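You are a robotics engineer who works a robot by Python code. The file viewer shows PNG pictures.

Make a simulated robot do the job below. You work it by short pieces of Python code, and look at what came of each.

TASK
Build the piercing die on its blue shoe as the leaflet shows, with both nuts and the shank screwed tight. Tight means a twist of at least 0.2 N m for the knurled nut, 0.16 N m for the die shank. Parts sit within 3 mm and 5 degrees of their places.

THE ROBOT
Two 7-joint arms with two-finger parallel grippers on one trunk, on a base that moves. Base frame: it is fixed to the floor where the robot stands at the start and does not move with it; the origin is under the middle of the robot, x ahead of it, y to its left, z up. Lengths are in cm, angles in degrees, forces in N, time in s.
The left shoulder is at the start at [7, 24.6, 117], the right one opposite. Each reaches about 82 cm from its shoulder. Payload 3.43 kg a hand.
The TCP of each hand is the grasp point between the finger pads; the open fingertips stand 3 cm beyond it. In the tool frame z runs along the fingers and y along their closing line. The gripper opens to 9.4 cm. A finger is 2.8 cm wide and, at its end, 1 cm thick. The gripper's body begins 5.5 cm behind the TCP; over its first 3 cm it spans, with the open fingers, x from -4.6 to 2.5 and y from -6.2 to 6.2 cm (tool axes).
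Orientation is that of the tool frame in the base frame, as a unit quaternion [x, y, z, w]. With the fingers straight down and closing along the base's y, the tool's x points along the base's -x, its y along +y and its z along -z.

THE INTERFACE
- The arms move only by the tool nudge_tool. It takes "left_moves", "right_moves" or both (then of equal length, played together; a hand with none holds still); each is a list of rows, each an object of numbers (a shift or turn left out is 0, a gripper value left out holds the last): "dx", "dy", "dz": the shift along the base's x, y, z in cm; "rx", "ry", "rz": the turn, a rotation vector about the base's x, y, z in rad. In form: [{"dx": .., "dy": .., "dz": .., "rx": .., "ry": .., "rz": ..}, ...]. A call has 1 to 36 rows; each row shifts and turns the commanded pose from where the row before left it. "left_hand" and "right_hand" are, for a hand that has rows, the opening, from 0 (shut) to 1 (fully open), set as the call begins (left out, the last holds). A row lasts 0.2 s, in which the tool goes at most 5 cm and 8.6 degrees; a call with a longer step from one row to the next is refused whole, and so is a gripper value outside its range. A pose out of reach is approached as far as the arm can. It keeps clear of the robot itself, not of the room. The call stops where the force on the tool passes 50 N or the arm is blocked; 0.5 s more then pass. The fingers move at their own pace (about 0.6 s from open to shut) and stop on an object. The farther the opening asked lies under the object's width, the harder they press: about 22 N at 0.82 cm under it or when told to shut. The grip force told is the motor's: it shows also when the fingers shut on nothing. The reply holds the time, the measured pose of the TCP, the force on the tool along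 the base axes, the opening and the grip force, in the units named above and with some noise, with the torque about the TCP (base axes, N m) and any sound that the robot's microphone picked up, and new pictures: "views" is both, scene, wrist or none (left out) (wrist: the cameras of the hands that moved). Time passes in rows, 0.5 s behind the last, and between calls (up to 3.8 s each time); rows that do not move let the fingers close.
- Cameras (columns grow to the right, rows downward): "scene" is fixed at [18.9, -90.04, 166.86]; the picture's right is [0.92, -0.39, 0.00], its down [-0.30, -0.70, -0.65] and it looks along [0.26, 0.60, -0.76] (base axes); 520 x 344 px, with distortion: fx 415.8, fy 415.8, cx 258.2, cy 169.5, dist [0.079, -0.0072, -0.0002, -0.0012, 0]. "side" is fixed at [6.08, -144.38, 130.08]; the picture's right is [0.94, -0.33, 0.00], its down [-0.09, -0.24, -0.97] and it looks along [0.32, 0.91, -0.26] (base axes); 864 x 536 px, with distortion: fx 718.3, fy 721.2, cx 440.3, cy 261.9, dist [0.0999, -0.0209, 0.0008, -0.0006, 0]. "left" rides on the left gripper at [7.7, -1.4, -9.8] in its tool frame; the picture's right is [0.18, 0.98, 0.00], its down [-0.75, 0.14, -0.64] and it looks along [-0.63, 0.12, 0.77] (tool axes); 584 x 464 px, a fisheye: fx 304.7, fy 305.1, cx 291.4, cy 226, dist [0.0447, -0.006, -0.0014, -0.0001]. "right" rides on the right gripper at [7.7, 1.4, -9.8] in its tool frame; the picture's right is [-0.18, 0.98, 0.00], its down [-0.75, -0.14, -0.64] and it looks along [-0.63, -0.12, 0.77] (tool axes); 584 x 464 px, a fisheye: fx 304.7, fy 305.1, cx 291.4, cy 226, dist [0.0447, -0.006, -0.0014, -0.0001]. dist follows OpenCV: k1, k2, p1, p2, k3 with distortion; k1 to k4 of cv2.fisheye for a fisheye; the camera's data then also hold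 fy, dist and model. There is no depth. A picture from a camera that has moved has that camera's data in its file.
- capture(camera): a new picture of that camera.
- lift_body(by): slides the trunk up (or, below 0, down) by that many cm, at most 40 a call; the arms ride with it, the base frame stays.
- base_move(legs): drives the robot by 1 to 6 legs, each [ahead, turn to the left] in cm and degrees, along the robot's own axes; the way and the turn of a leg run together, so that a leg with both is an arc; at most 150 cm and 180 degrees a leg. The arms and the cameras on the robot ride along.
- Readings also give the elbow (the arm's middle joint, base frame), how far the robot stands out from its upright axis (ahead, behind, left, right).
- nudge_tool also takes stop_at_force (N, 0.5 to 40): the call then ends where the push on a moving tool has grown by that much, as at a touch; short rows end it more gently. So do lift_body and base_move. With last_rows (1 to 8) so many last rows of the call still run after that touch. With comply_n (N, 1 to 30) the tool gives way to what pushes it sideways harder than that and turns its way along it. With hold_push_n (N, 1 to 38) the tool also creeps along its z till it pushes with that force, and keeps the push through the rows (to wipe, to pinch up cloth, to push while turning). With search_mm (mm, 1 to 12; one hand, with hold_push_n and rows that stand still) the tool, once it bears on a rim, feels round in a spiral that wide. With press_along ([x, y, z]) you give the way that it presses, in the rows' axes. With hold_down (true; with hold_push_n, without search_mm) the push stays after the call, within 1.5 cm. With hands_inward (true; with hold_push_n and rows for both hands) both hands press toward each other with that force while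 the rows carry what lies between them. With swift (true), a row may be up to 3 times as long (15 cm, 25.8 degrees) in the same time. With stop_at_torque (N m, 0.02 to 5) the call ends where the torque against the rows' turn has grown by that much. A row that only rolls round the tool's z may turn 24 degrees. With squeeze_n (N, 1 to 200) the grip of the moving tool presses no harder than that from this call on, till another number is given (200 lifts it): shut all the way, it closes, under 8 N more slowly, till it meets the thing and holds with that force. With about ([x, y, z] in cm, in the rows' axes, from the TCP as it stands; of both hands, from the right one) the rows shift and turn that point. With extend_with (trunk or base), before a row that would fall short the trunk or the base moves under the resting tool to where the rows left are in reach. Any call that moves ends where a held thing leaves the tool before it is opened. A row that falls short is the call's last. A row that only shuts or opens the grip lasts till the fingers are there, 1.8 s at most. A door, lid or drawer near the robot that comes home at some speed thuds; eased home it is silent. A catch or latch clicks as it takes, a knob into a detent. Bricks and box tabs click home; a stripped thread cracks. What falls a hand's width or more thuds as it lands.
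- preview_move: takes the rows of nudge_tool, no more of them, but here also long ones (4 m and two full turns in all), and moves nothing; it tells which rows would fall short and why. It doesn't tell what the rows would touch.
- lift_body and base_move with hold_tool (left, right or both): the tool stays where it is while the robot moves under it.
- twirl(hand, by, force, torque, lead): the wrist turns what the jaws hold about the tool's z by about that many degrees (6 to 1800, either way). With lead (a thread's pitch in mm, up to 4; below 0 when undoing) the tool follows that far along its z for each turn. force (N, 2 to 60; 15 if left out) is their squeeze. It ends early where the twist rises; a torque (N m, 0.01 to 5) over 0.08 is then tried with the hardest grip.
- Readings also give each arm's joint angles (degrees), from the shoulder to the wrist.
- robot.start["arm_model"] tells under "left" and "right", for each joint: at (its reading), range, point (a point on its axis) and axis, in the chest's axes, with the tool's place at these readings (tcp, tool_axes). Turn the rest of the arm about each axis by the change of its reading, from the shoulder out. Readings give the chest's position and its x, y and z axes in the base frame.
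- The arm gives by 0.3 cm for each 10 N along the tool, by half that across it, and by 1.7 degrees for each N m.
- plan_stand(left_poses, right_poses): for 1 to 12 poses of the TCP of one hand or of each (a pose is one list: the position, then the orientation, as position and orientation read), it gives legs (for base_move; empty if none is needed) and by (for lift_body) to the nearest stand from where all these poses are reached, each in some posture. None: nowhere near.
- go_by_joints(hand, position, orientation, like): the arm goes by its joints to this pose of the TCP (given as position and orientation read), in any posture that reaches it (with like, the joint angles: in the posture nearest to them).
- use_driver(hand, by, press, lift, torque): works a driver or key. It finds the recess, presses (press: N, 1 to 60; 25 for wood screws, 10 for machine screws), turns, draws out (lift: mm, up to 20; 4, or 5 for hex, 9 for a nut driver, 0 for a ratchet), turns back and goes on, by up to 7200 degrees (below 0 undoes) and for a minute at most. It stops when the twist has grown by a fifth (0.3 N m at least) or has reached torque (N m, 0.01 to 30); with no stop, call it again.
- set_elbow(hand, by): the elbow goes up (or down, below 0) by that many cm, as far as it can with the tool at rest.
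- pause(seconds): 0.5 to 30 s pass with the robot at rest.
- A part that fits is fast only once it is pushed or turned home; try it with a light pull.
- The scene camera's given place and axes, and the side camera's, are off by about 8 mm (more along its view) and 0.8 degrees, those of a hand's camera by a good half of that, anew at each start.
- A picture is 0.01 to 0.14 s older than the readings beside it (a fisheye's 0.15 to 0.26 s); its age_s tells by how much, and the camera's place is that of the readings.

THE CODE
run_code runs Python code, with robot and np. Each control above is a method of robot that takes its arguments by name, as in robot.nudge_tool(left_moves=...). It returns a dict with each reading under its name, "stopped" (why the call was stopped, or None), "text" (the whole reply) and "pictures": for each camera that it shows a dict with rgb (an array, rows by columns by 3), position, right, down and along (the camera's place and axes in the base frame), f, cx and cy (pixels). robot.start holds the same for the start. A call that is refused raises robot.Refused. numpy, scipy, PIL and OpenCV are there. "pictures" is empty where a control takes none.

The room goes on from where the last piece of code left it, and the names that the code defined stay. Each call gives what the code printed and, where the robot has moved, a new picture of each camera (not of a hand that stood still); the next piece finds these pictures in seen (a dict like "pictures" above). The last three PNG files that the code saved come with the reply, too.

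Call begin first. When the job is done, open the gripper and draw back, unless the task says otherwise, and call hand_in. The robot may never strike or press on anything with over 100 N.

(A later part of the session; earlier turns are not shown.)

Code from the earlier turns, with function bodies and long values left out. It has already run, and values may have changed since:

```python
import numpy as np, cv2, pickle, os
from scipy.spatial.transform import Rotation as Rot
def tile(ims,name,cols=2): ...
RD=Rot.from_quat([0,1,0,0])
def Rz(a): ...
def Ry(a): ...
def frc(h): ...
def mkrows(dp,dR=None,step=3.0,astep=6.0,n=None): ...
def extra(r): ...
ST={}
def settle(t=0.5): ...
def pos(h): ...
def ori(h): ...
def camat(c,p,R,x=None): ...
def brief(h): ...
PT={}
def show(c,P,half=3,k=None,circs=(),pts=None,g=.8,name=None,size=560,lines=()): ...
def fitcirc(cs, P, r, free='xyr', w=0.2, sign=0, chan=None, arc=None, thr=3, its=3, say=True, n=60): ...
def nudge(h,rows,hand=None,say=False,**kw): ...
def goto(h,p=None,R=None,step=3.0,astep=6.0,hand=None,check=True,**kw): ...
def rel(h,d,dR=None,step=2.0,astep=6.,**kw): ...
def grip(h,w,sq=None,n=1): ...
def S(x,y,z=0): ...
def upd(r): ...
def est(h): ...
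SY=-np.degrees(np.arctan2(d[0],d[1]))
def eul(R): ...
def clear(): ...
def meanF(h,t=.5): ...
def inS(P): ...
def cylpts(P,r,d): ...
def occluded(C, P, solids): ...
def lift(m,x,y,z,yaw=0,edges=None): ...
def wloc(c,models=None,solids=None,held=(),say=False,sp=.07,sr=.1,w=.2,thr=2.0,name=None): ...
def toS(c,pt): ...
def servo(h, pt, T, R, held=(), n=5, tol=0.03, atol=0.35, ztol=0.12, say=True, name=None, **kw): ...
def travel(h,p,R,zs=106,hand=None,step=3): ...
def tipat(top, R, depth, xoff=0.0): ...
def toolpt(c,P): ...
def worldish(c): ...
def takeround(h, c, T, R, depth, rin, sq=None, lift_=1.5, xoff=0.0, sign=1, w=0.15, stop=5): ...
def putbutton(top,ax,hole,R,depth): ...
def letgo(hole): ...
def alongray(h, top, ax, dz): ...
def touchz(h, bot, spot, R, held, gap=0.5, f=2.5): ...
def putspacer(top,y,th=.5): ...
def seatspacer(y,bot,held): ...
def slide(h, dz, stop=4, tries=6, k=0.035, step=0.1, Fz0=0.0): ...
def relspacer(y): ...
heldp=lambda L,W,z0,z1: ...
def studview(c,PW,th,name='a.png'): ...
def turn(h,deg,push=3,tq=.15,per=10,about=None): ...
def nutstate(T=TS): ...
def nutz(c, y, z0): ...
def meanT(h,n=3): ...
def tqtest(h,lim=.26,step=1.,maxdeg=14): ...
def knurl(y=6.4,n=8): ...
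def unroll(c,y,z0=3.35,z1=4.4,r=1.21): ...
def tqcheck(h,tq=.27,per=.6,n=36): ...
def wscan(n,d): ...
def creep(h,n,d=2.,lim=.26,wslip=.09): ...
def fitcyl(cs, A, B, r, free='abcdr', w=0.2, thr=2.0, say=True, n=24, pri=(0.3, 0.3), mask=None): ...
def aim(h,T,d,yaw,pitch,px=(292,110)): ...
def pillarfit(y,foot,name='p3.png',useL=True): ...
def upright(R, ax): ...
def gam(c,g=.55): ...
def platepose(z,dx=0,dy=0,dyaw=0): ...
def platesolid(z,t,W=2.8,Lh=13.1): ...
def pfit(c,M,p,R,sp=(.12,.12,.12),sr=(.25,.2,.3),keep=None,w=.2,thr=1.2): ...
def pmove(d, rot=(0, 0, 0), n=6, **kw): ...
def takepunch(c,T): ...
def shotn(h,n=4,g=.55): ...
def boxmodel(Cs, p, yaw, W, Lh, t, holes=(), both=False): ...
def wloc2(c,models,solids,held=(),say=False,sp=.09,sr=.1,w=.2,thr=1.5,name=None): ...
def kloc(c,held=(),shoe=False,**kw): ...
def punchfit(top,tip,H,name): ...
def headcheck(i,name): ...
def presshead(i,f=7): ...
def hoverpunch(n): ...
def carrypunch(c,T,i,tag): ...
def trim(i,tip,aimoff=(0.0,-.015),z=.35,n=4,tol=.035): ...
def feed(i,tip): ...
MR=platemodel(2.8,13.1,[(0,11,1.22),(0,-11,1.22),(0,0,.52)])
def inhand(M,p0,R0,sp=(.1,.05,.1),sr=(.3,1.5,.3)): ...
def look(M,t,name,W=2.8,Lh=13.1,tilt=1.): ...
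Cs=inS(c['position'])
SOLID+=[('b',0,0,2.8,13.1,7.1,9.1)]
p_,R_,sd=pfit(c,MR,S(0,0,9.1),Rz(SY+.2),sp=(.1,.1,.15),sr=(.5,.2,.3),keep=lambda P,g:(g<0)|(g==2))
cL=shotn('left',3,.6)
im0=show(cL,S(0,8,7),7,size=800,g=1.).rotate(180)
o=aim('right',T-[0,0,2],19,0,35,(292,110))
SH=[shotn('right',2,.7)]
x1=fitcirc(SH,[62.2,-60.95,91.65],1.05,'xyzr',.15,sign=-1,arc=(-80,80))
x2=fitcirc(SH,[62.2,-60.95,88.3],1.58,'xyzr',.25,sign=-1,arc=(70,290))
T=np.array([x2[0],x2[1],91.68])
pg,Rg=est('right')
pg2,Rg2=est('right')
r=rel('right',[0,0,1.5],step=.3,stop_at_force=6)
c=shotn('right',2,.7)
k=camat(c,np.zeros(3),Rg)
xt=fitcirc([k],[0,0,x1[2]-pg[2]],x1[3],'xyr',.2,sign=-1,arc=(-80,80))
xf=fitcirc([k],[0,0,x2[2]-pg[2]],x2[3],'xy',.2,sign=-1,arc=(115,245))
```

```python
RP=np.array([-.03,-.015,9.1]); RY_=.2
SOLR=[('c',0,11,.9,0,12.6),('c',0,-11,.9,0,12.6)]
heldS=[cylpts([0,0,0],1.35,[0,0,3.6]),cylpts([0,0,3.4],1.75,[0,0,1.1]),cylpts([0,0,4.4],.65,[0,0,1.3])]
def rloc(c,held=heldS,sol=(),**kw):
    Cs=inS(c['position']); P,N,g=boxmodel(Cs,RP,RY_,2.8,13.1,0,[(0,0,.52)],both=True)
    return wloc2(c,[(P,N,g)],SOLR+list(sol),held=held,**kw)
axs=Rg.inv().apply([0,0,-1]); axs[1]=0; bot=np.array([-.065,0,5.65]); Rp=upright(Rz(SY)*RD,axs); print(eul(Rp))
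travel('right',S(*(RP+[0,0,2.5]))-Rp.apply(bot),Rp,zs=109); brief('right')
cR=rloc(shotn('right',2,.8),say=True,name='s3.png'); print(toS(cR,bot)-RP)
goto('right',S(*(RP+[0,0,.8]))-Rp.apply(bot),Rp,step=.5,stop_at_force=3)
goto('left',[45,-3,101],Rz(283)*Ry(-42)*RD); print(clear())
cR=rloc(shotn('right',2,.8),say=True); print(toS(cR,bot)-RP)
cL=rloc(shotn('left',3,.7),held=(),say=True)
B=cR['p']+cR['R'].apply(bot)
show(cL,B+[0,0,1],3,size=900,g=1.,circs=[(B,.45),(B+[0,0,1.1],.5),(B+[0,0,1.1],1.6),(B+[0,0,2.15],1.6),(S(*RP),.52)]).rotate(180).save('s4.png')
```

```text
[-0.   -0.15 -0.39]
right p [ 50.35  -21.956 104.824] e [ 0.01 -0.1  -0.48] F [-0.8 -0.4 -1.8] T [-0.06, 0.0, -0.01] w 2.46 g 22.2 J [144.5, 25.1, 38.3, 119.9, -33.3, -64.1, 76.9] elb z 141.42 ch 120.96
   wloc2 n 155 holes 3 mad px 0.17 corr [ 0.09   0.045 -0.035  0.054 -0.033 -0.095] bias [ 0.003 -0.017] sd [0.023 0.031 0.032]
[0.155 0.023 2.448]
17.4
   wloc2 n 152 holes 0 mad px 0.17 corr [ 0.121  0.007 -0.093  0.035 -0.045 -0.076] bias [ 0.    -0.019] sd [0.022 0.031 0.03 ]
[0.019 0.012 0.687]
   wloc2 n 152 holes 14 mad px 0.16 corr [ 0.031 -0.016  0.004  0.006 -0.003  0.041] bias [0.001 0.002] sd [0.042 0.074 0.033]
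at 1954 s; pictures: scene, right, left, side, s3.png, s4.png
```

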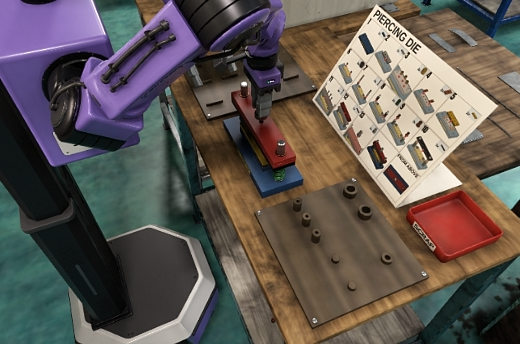

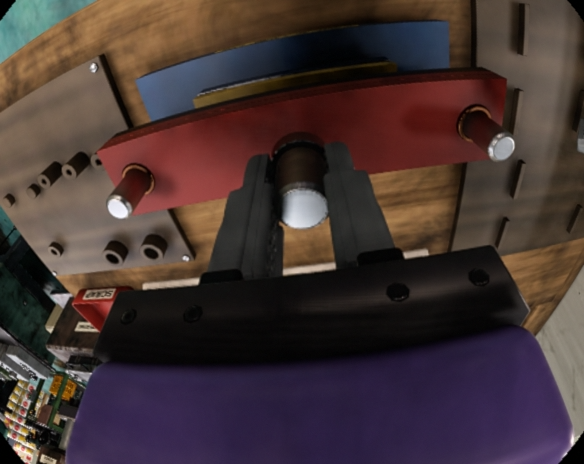

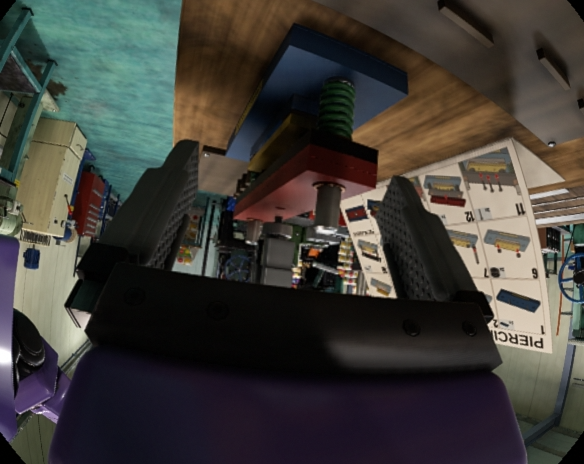

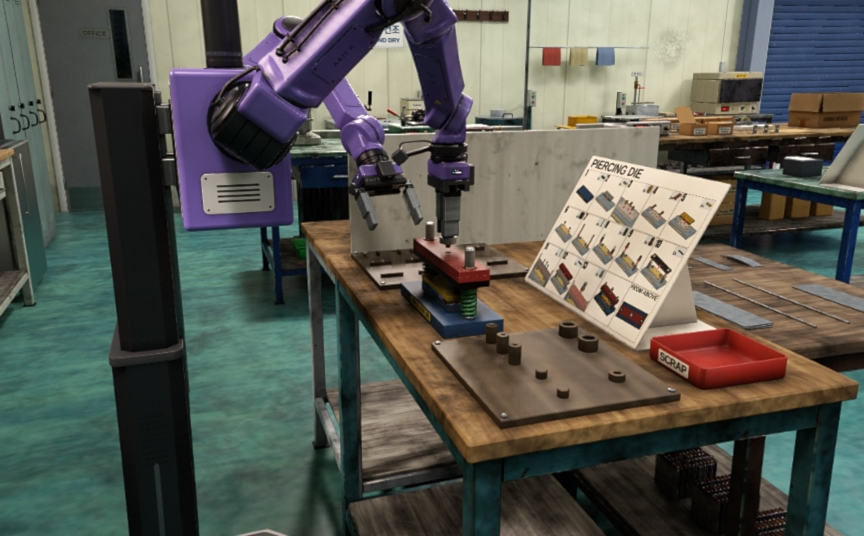

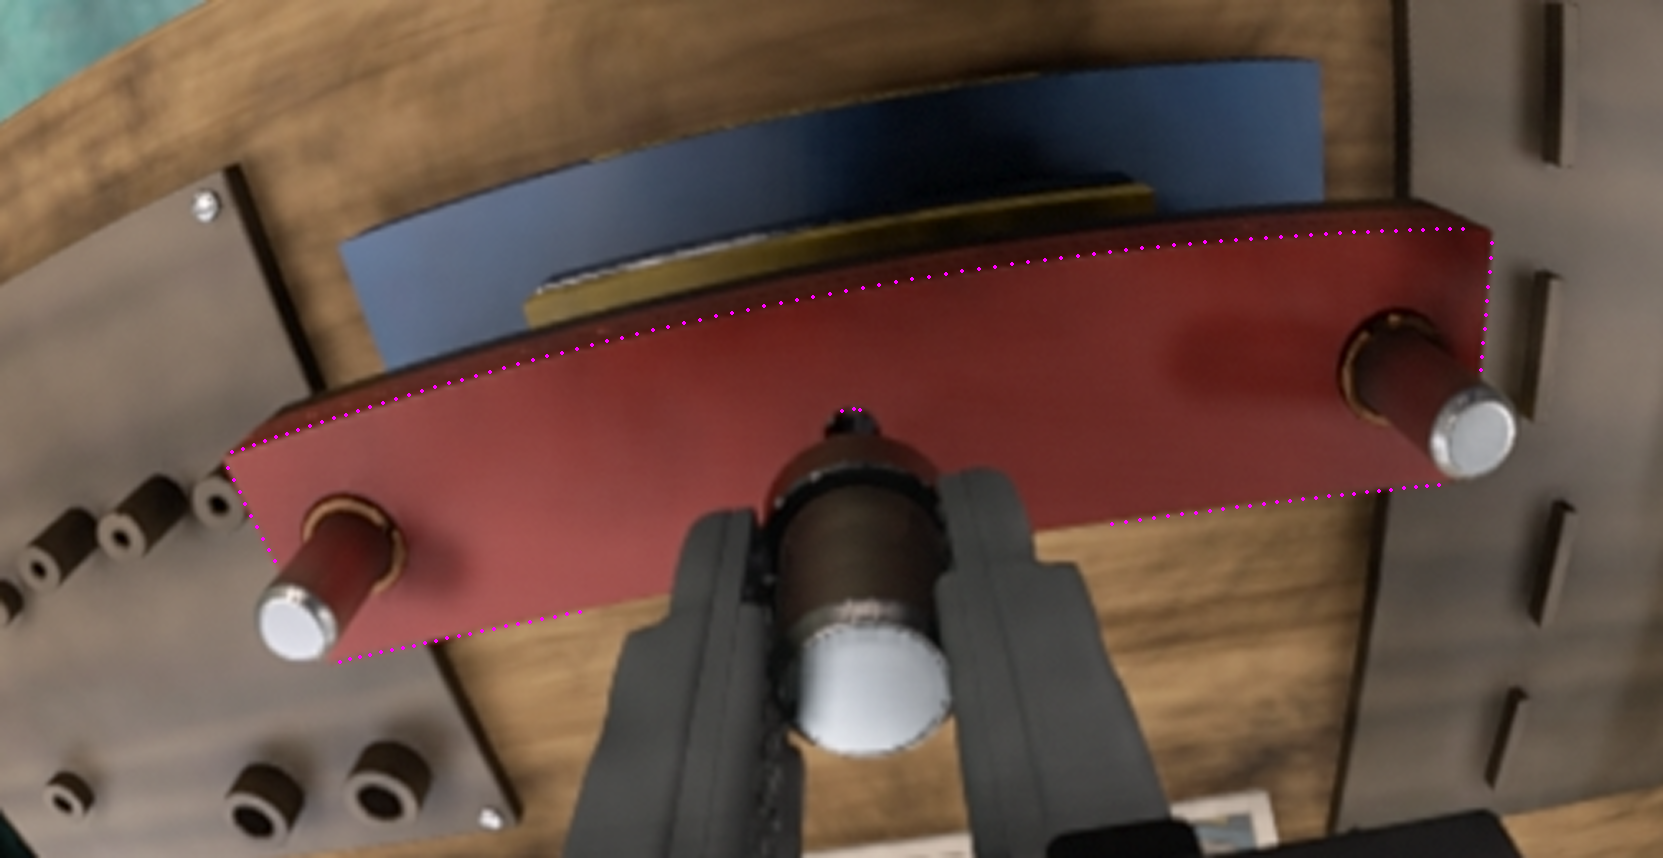

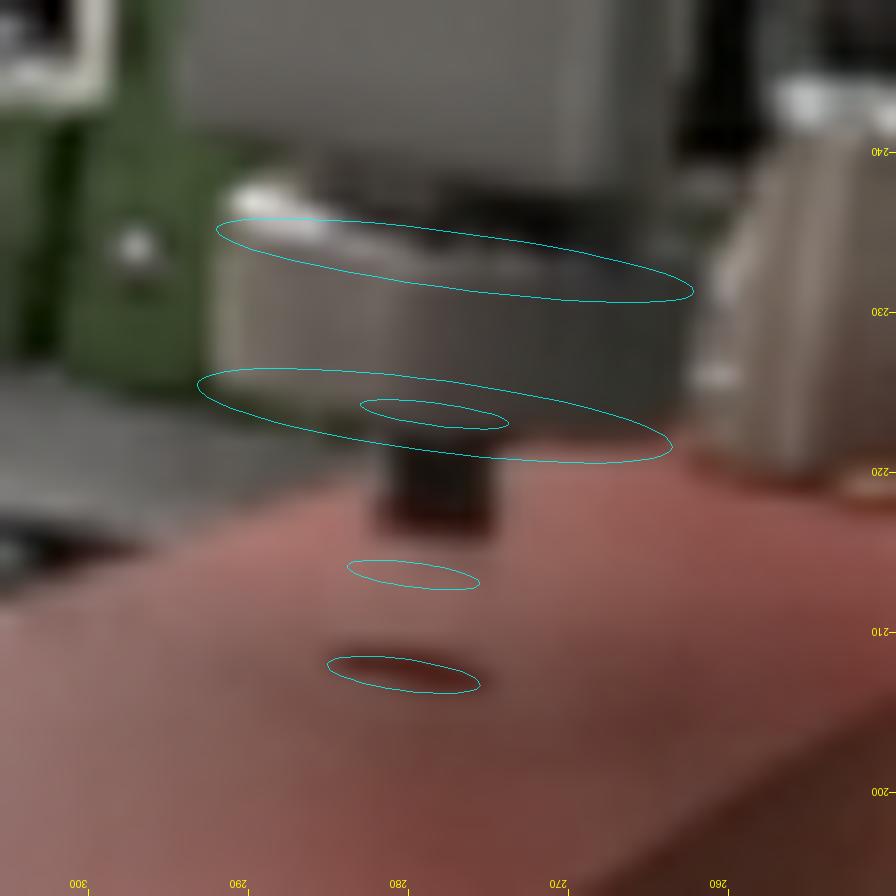

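```python
bot=np.array([-.03,0,5.38]); Rs=upright(Rz(150)*RD,axs)
goto('right',S(*(RP+[0,0,1.2]))-Rs.apply(bot),Rs,step=.5); brief('right')
def sstate(say=True):
    c=rloc(shotn('right',2,.8)); e=toS(c,bot)-RP
    if say: print('  stud end',e,'ang',eul(c['R']),'F',frc('right'),'T',ST['right_wrist_torque'],'J7',ST['right_joint angles'][6],'w',ST['right_width'],'z %.2f'%pos('right')[2])
    return c,e
for j in range(5):
    c,e=sstate(); dR=Rs*c['R'].inv(); v=dR.as_rotvec(); v[2]=0; dR=Rot.from_rotvec(v if np.degrees(np.linalg.norm(v))>.3 else v*0)
    if np.hypot(e[0],e[1])<.035 and abs(e[2]-.4)<.12 and dR.magnitude()==0: break
    d=S(*(RP+[0,0,.4]))-(dR*c['R']).apply(bot)-c['p']
    nudge('right',mkrows([0,0,.4],None,.4)+mkrows(d*[.9,.9,1],dR,n=2)+mkrows([0,0,-.4],None,.2))
cL=rloc(shotn('left',3,.7),held=()); B=c['p']+c['R'].apply(bot)
show(cL,B+[0,0,1],3,size=800,g=1.,circs=[(B,.42),(B+[0,0,.85],1.6),(S(*RP),.52)]).rotate(180).save('s5.png')
```

```text
right p [ 50.504 -21.905 103.364] e [  0.32   0.04 149.48] F [ 0.2  1.  -2.6] T [0.03, -0.01, -0.01] w 2.46 g 22.1 J [117.0, 41.6, 64.4, 119.5, -49.3, -89.2, -51.6] elb z 130.63 ch 121.05
  stud end [ 0.156 -0.002  1.339] ang [  0.33   0.08 149.44] F [ 0.   0.  -1.9] T [0.0, -0.01, 0.0] J7 -51.6 w 2.46 z 103.42
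  stud end [-0.01   0.079  0.34 ] ang [ -0.09  -0.48 149.46] F [-0.1 -0.6 -2.2] T [0.0, 0.02, -0.03] J7 -52.3 w 2.46 z 102.47
  stud end [-0.013  0.006  0.419] ang [ -0.21  -0.05 149.4 ] F [-0.6  0.  -2.1] T [0.0, -0.01, 0.02] J7 -51.4 w 2.46 z 102.47
at 1964 s; pictures: scene, right, side, s5.png
```

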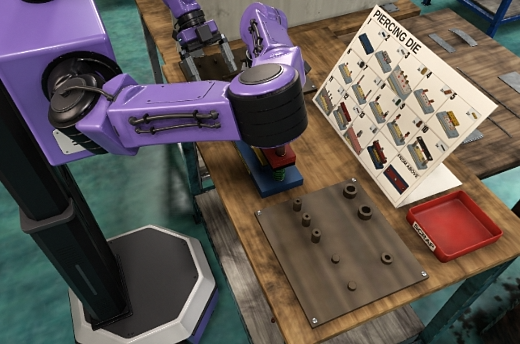

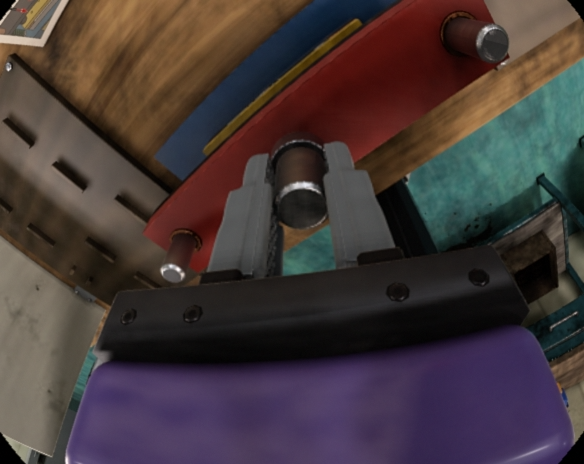

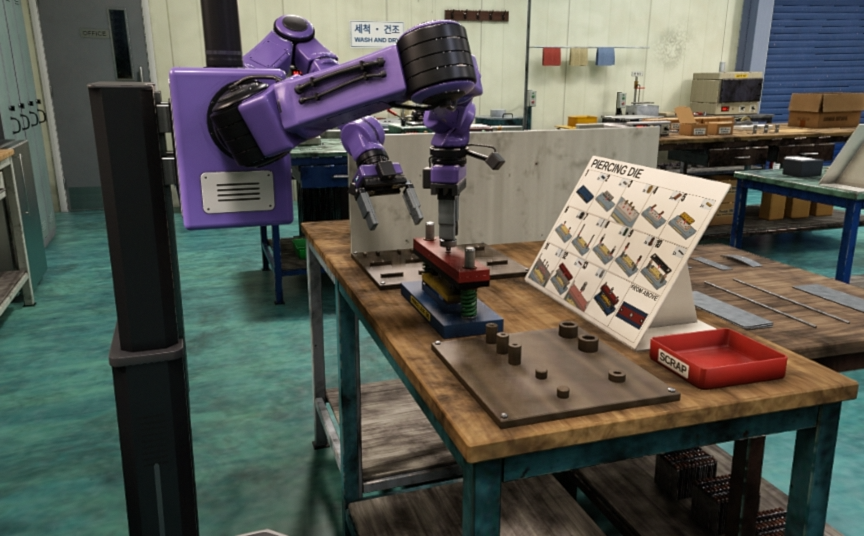

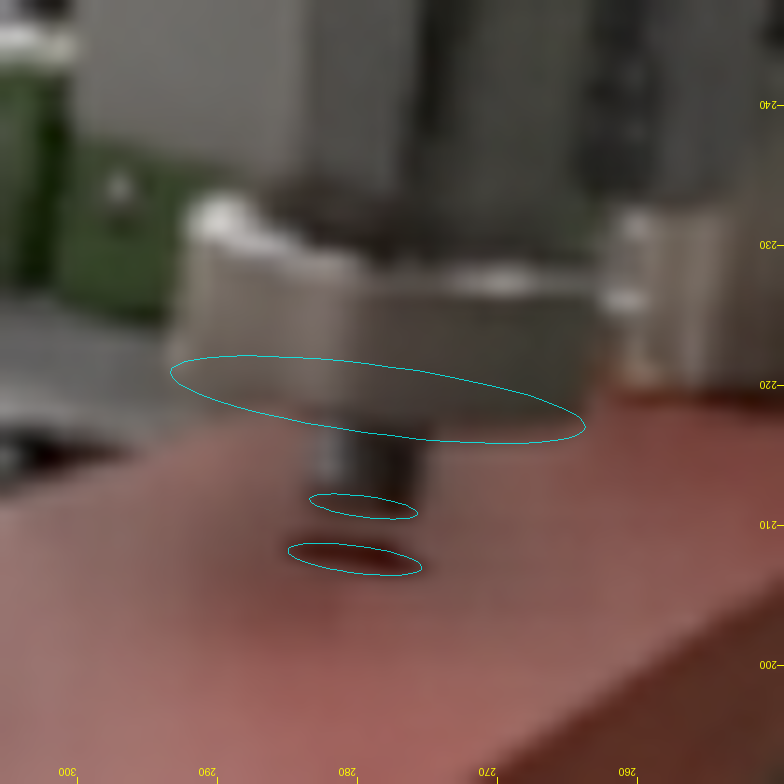

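```python
r=rel('right',[0,0,-1.0],step=.06,stop_at_force=2.5); c,e=sstate()
assert r['stopped']
r=turn('right',100,push=3,tq=.12,about=ori('right').apply(bot*[1,1,0])); c,e=sstate()
r=turn('right',100,push=3,tq=.12,about=ori('right').apply(bot*[1,1,0])); c,e=sstate()
cL=rloc(shotn('left',3,.7),held=()); B=c['p']+c['R'].apply(bot)
show(cL,B+[0,0,1],3,size=800,g=1.,circs=[(B+[0,0,.85],1.6),(S(*RP),.52)]).rotate(180).save('s6.png')
```

```text
>> stopped in row 11 (right hand): the force on the tool changed by as much as was asked; the commanded pose now lies on the row's line, as far along as the tool got
  stud end [-0.011  0.029 -0.23 ] ang [ -0.05  -0.06 149.4 ] F [-0.5 -0.5 -3.5] T [-0.03, 0.05, 0.0] J7 -51.4 w 2.46 z 101.83
  stud end [ 0.029  0.011 -0.25 ] ang [-0.04 -0.07 49.73] F [-1.1  0.8  0.3] T [-0.02, 0.0, -0.03] J7 34.7 w 2.46 z 101.77
  stud end [ 0.037 -0.03  -0.31 ] ang [ -0.08  -0.09 -50.22] F [ 0.2 -0.9  0.7] T [0.05, 0.0, -0.01] J7 104.8 w 2.46 z 101.69
at 1974 s; pictures: scene, right, side, s6.png
```

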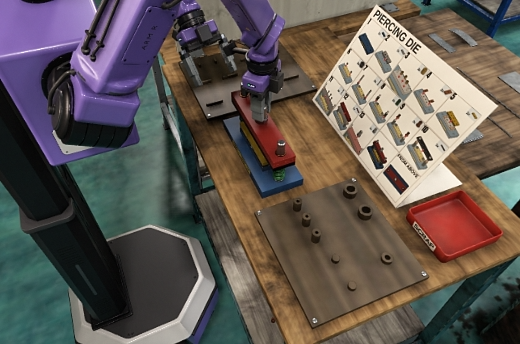

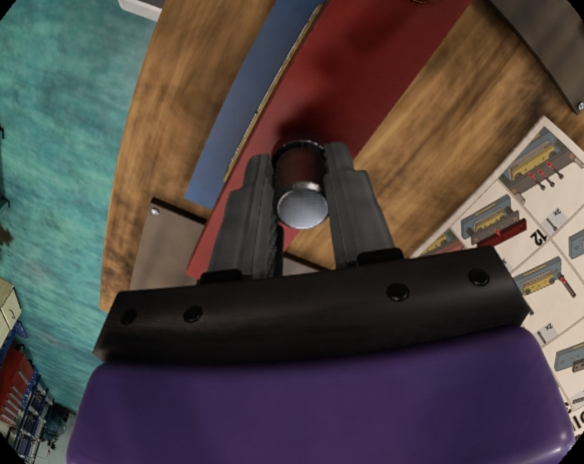

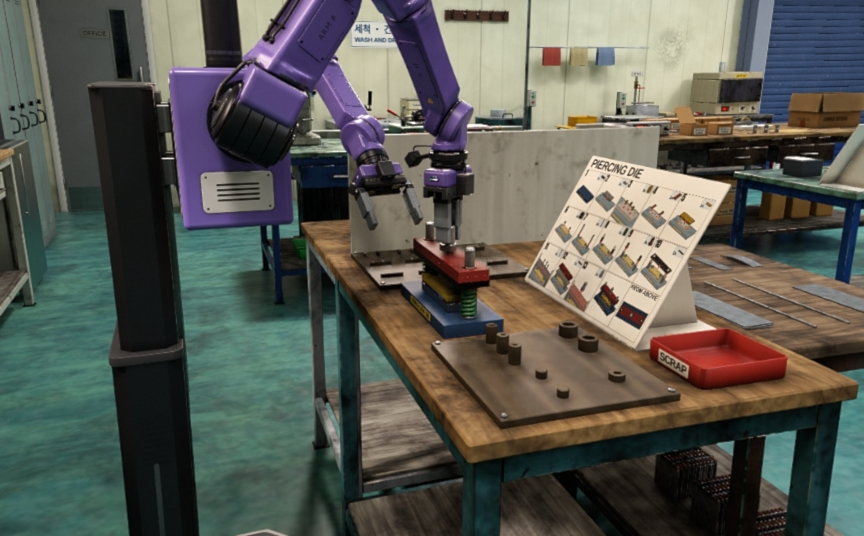

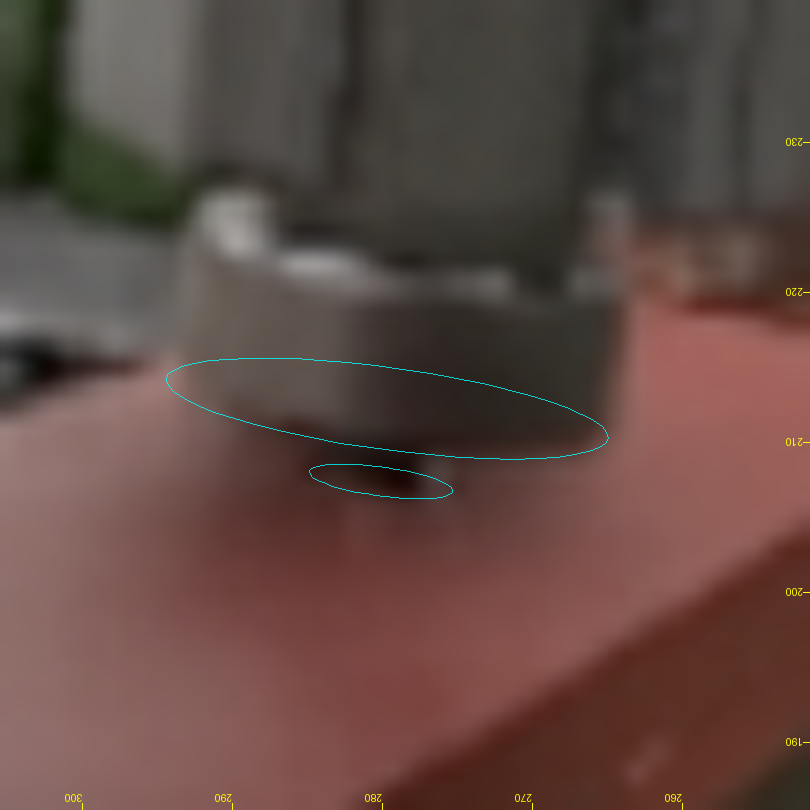

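```python
r=turn('right',55,push=3,tq=.12,about=ori('right').apply(bot*[1,1,0])); c,e=sstate()
for i in range(6):
    rel('right',[0,0,.06]); F=meanF('right'); print(pos('right'),F)
    if F[2]<-5.5: break
for i in range(6):
    rel('right',[0,0,-.06]); F=meanF('right')
    if F[2]>-1.5: break
c,e=sstate()
```

```text
stud end [-0.107 -0.028 -0.374] ang [  -0.03    0.16 -105.62] F [1.  2.1 0.3] T [0.01, 0.0, 0.02] J7 138.7 w 2.46 z 101.68
[ 50.37  -21.931 101.71 ] [0.9 1.9 0.1]
[ 50.319 -21.967 101.727] [ 1.5  1.6 -3.3]
[ 50.319 -21.967 101.727] [ 0.4  2.1 -2.8]
[ 50.305 -21.897 101.774] [-0.6  1.3 -6. ]
  stud end [-0.091 -0.024 -0.33 ] ang [  -0.03    0.04 -105.48] F [-0.5 -0.1  1.2] T [0.01, 0.03, 0.02] J7 138.7 w 2.46 z 101.73
at 1983 s; pictures: scene, right, side
```

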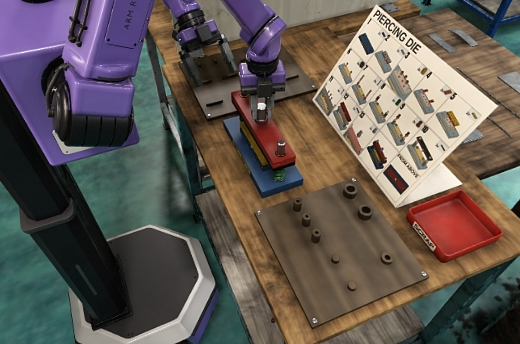

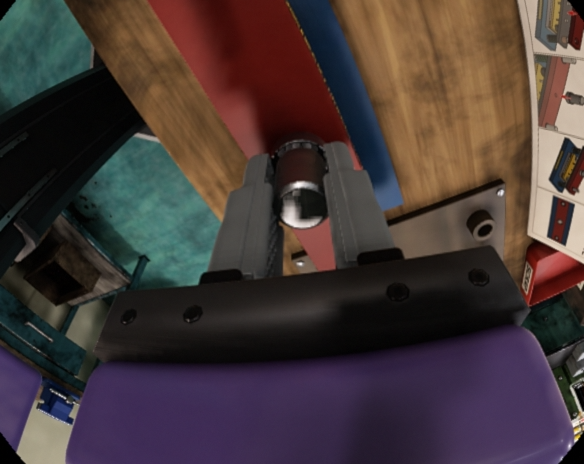

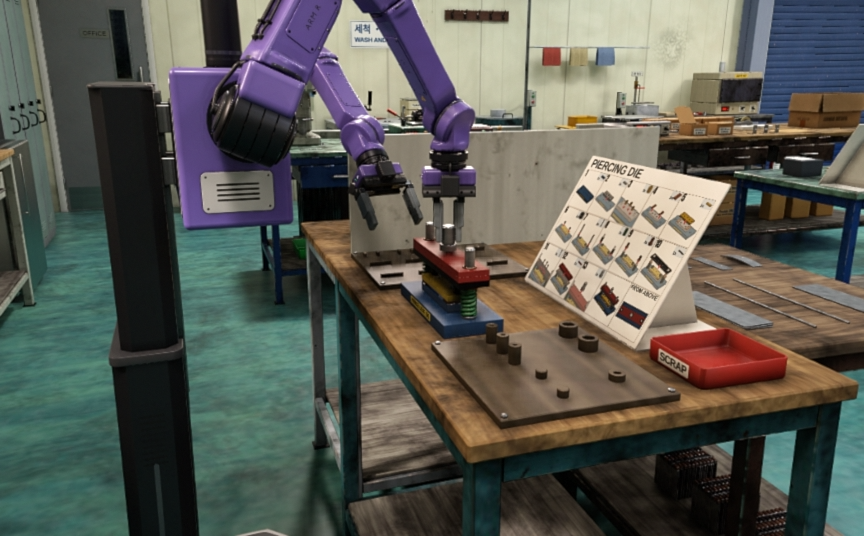

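```python
grip('right',3.4); rel('right',[0,0,.2]); turn('right',-150,push=0,tq=0)
def centre(z=None):
    for j in range(3):
        c=rloc(shotn('right',2,.8),held=heldS+[cylpts([0,0,0],2,[0,0,5])]); e=toS(c,np.array([0,0,2.]))-RP; print('  tcp axis off',e,eul(c['R']))
        if np.hypot(e[0],e[1])<.05: break
        nudge('right',mkrows([0,0,.3],None,.3)+mkrows([-e[0],-e[1],0],n=1)+mkrows([0,0,-.3],None,.15))
    return c
c=centre()
r=upd(robot.twirl(hand='right',by=720,force=15,lead=1.5,torque=0.08)); print(r['text'][-700:]); brief('right')
def gapview(name):
    cL=rloc(shotn('left',3,.7),held=())
    show(cL,S(*RP)+[0,0,1],3,size=800,g=1.,circs=[(S(*RP),1.6),(S(*RP)+[0,0,1.0],1.6)]).rotate(180).save(name); return cL
gapview('s7.png');
```

```text
tcp axis off [-0.011  0.034  3.22 ] [ 0.09  0.15 44.69]
45.6, 29.5, 139.7, 101.1, 12.8, 166.8]
left_elbow: [31.98, 34.25, 135.17]
right_position: [50.41, -21.92, 101.59]
right_orientation: [0.923, 0.385, 0.003, -0.003]
right_contact_force: [0.0, 1.2, 0.0]
right_mean force: [-0.07, 0.21, -0.06]
right_wrist_torque: [-0.01, -0.02, 0.0]
right_width: 3.84
right_finger_force: 0.1
right_joint angles: [159.3, -17.3, 14.4, 120.3, 29.7, -41.9, 150.2]
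right_elbow: [28.49, -25.3, 145.68]
trunk travel left (down, up): [-79.2, 4.8]
robot x, y, heading: [9.15, -9.68, 0.2]
stands out: [50.4, 27.2, 52.0, 31.4]
chest position: [8.91, -9.97, 121.12]
chest axes: [[1.0, 0.0032, 0.0001], [-0.0032, 1.0, -0.0006], [-0.0001, 0.0006, 1.0]]
fingers rolled: 720.0
strokes: 5
right p [ 50.385 -21.921 101.478] e [  -0.28    0.54 -134.64] F [0.  1.2 0. ] T [-0.01, -0.02, 0.0] w 3.84 g 0.1 J [159.3, -17.3, 14.4, 120.3, 29.7, -41.9, 150.2] elb z 145.68 ch 121.12
at 2031 s; pictures: scene, right, side, s7.png
```

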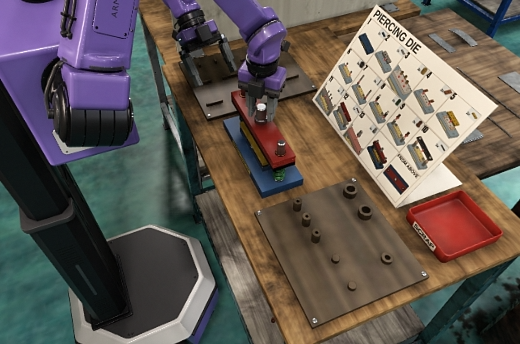

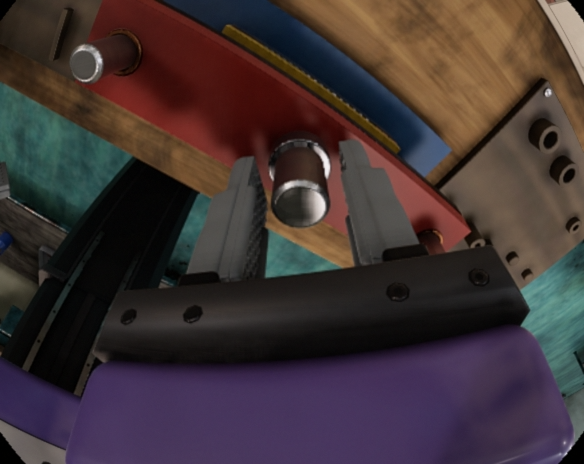

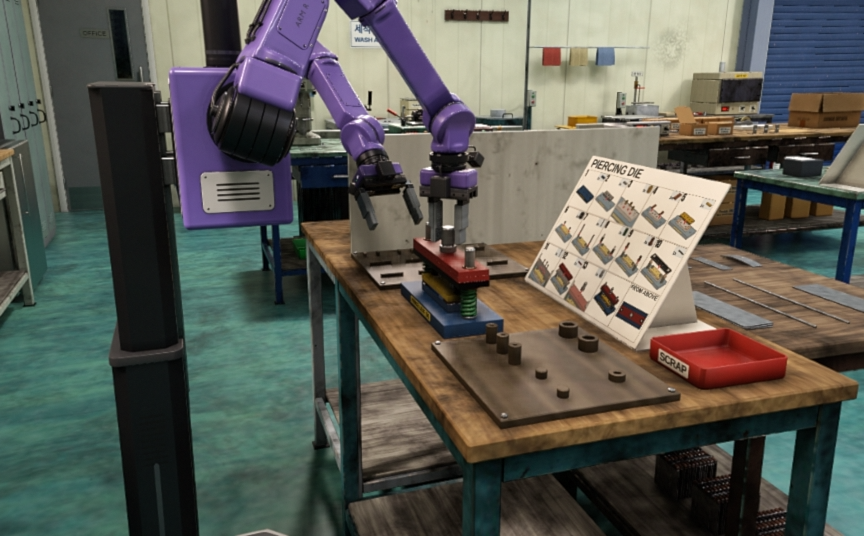

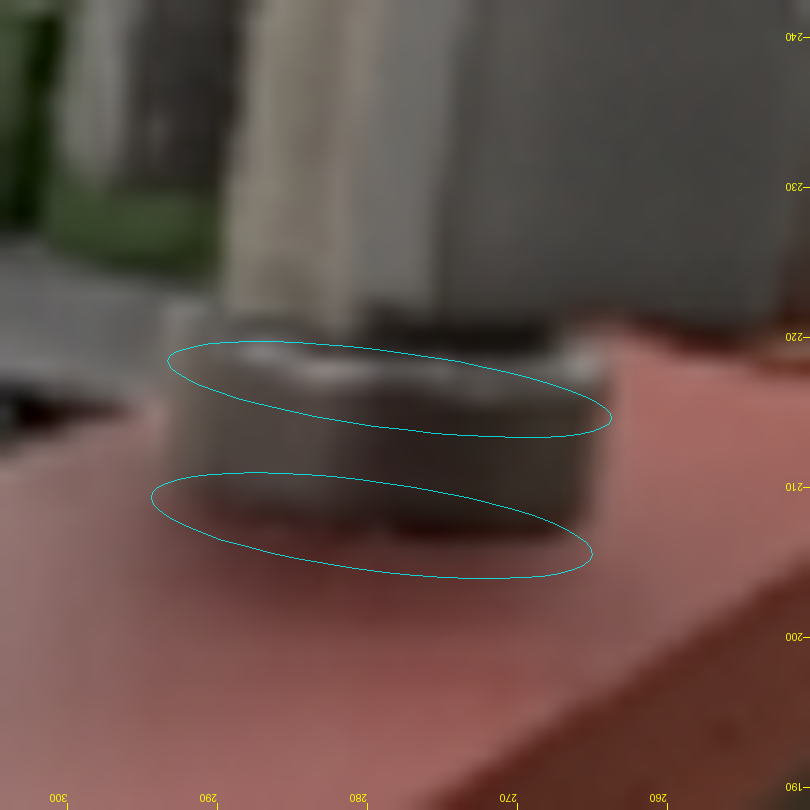

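```python
rel('right',[0,0,.15]); turn('right',-170,push=0,tq=0); c=centre()
r=upd(robot.twirl(hand='right',by=1080,force=15,lead=1.5,torque=0.08)); print(extra(r), r['stopped'], r.get('fingers rolled'), r.get('strokes')); brief('right')
gapview('s8.png');
```

```text
tcp axis off [ 0.106 -0.035  2.966] [-0.19  0.48 35.45]
  tcp axis off [-0.013  0.051  2.937] [-0.17  0.52 35.37]
  tcp axis off [-0.055 -0.03   3.032] [-0.22  0.49 35.44]
fingers rolled: 429.0 | strokes: 5 | stopped: the twist at the wrist rose to the torque asked for the twist at the wrist rose to the torque asked for 429.0 5
right p [ 50.369 -21.914 101.262] e [-0.02  0.81  3.82] F [0.5 0.9 0.1] T [0.04, -0.01, -0.01] w 3.86 g 0.1 J [146.4, 13.1, 29.2, 119.4, -26.2, -50.0, 60.1] elb z 143.62 ch 121.13
at 2076 s; pictures: scene, right, side, s8.png
```

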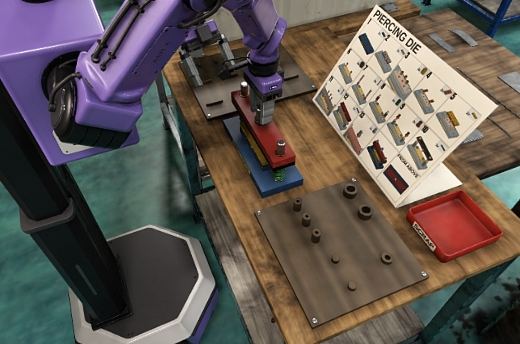

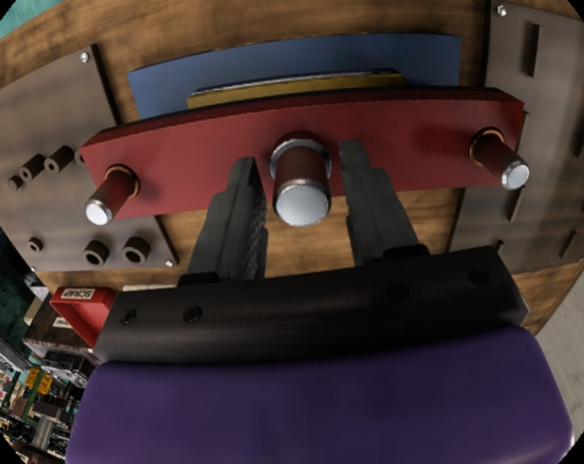

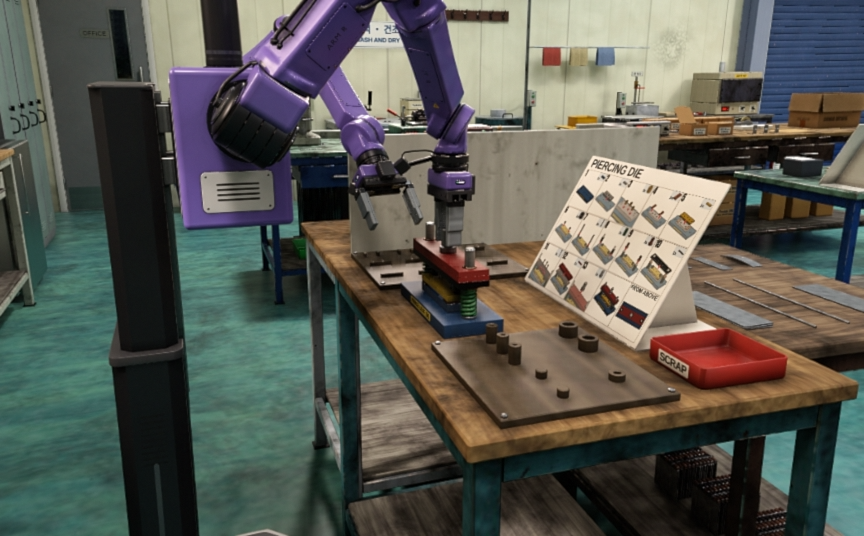

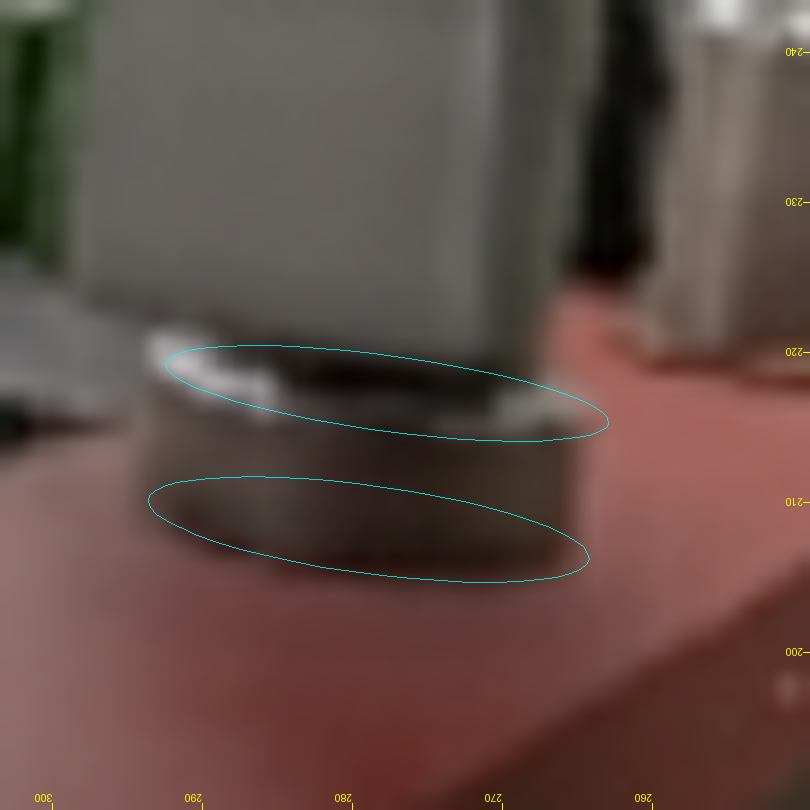

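```python
goto('right',None,Rz(4)*RD)
c=rloc(shotn('right',2,.8),held=heldS+[cylpts([0,0,0],2,[0,0,5])]); 
x=fitcirc([c],S(*RP)+[0,0,1.0],1.59,'xy',.25,sign=-1,arc=(100,260)); print(inS(x[:3]),toS(c,np.array([0,0,2.])))
e=toS(c,np.array([0,0,2.]))-inS(x[:3])
if np.hypot(e[0],e[1])>.06: nudge('right',mkrows([0,0,.3],None,.3)+mkrows([-e[0],-e[1],0],n=1)+mkrows([0,0,-.3],None,.15))
T0=meanT('right',4)[2]; grip('right',0,200); settle(); y0=eul(ori('right'))[2]; print('T0',T0,ST['right_wrist_torque'],frc('right'),ST['right_width'])
for i in range(8):
    r=nudge('right',[{'rz':float(np.radians(-1))}]*2); o=[ST['right_wrist_torque'][2]]
    for j in range(2): settle(.5); o.append(ST['right_wrist_torque'][2])
    print('turned %.1f'%(y0-eul(ori('right'))[2]),o,ST['right_width'],frc('right'))
    if min(o[0],o[1]+.03)-T0>.22: break
```

```text
circle [ 50.452 -21.942  97.675   1.59 ] n 24 mad 0.008
[ 0.043 -0.018 10.1  ] [ 0.037 -0.011 11.768]
T0 -0.015 [0.0, -0.02, 0.04] [-0.1 -0.3  1.2] 2.44
turned 1.8 [0.21, 0.21, 0.18] 2.44 [-0.9 -0.4  0.6]
at 2083 s; pictures: scene, right, side
```

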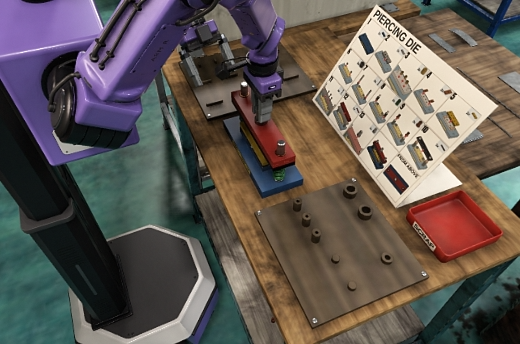

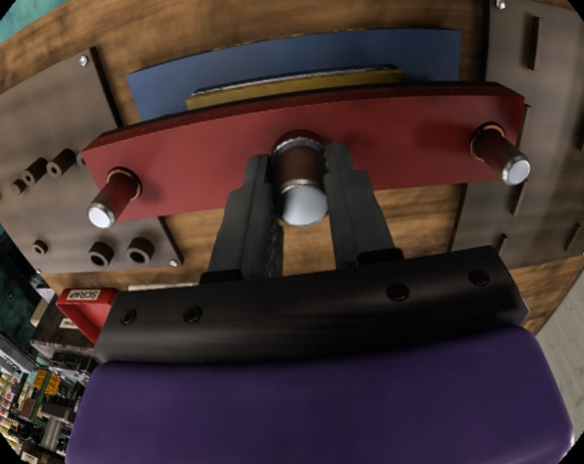

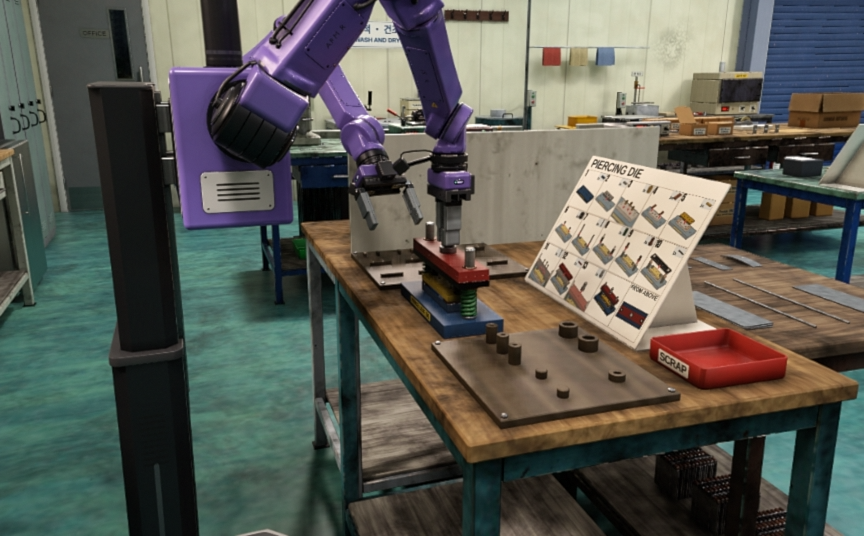

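```python
o=[]
for j in range(3): settle(.5); o.append(ST['right_wrist_torque'][2])
print('now',o)
for i in range(4):
    r=nudge('right',[{'rz':float(np.radians(-.75))}]*2); o=[ST['right_wrist_torque'][2]]
    for j in range(3): settle(.5); o.append(ST['right_wrist_torque'][2])
    print('turned %.1f'%(y0-eul(ori('right'))[2]),o,ST['right_width'],frc('right'))
    if np.mean(o[:3])>.23: break
```

```text
now [0.17, 0.2, 0.17]
turned 3.1 [0.22, 0.21, 0.25, 0.2] 2.44 [-0.6  0.1 -0.1]
turned 4.6 [0.24, 0.25, 0.21, 0.23] 2.44 [-0.9 -0.4  0.8]
at 2089 s; pictures: scene, side
```

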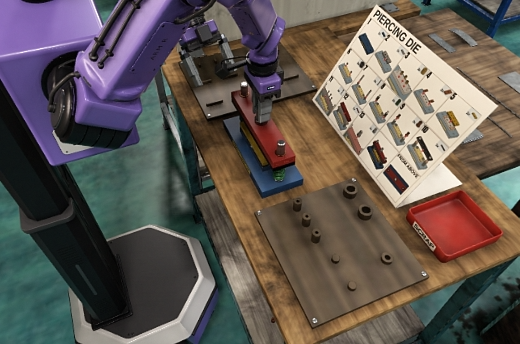

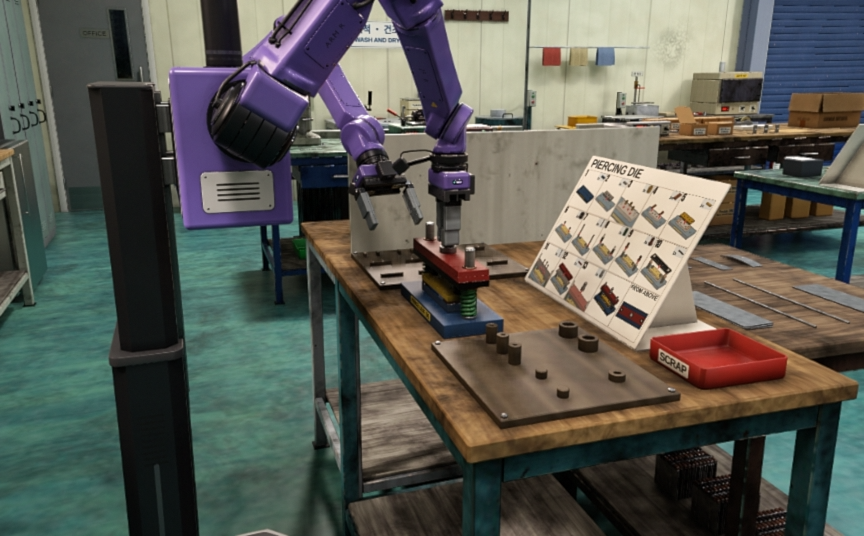

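```python
grip('right',4.2); brief('right'); r=rel('right',[0,0,8],step=1,stop_at_force=4); brief('right')
SOLR2=SOLR+[('c',0,0,1.25,9,13.6),('c',0,0,1.6,9,10.1)]
ALL=SOLID+SOLR2
def final(c,name,half=13):
    Cs=inS(c['position']); c=wloc2(c,[boxmodel(Cs,[0,0,0],0,5.5,13.5,0,both=True)],ALL,say=True)
    keep=lambda P,g:~occluded(Cs,P+[0,0,9.1],SOLR2)&(g<0)
    p_,R_,sd=pfit(c,MR,S(0,0,9.1),Rz(SY),sp=(.15,.15,.15),sr=(.5,.3,.5),keep=keep); print('red plate',inS(p_),R_.as_euler('xyz',degrees=True)-[0,0,SY],sd)
    show(c,S(0,0,6),half,size=1000,g=1.).rotate(180).save(name); return c
goto('right',[47.5,-22,108],Ry(-15)*RD,hand=1.); cF=final(shotn('right',3,.7),'f1.png',14)
goto('right',[50,-36,110],Rz(30)*RD); goto('right',[48,-44,106],Rz(78)*Ry(-30)*RD); goto('right',[46,-42,101.5],Rz(75)*Ry(-45)*RD); brief('right')
cG=final(shotn('right',3,.6),'f2.png',11)
cL=final(shotn('left',3,.6),'f3.png',11)
```

```text
right p [ 50.365 -21.9   101.311] e [-0.11  0.09 -0.89] F [ 0.7 -0.9  0.4] T [0.02, 0.01, 0.01] w 4.16 g 0.0 J [147.6, 11.6, 28.3, 119.9, -25.1, -48.2, 63.4] elb z 143.78 ch 121.13
right p [ 50.368 -21.836 109.318] e [-0.03  0.04 -0.85] F [ 0.3  0.3 -0.1] T [-0.02, 0.0, 0.0] w 4.16 g 0.0 J [156.9, 16.5, 31.7, 118.3, -15.0, -63.0, 63.9] elb z 146.07 ch 121.12
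   wloc2 n 79 holes 0 mad px 0.14 corr [ 0.05  -0.03   0.08  -0.026 -0.02   0.032] bias [ 0.    -0.004] sd [0.044 0.043 0.045]
red plate [-0.136  0.036  9.146] [-0.058  0.205 -0.051] [0.025 0.043 0.035 0.273 0.253 0.168]
right p [ 46.08  -42.034 101.529] e [  0.11 -44.96  74.96] F [-0.2 -0.1 -0.6] T [0.01, 0.02, -0.02] w 9.35 g 0.1 J [148.5, 125.0, 35.9, 125.4, -44.8, -100.2, -28.6] elb z 106.9 ch 121.3
   wloc2 n 167 holes 0 mad px 0.11 corr [ 0.012  0.036  0.051  0.009 -0.022 -0.003] bias [0. 0.] sd [0.038 0.056 0.049]
red plate [-0.024 -0.057  9.085] [ 0.061 -0.032  0.033] [0.051 0.124 0.05  0.203 0.247 0.188]
   wloc2 n 122 holes 0 mad px 0.18 corr [ 0.057  0.003  0.074 -0.002 -0.038 -0.007] bias [ 0.    -0.007] sd [0.04  0.085 0.053]
red plate [-0.062 -0.012  9.083] [-0.153  0.011 -0.179] [0.067 0.148 0.047 0.205 0.267 0.254]
at 2101 s; pictures: scene, right, side, f1.png, f2.png, f3.png
```

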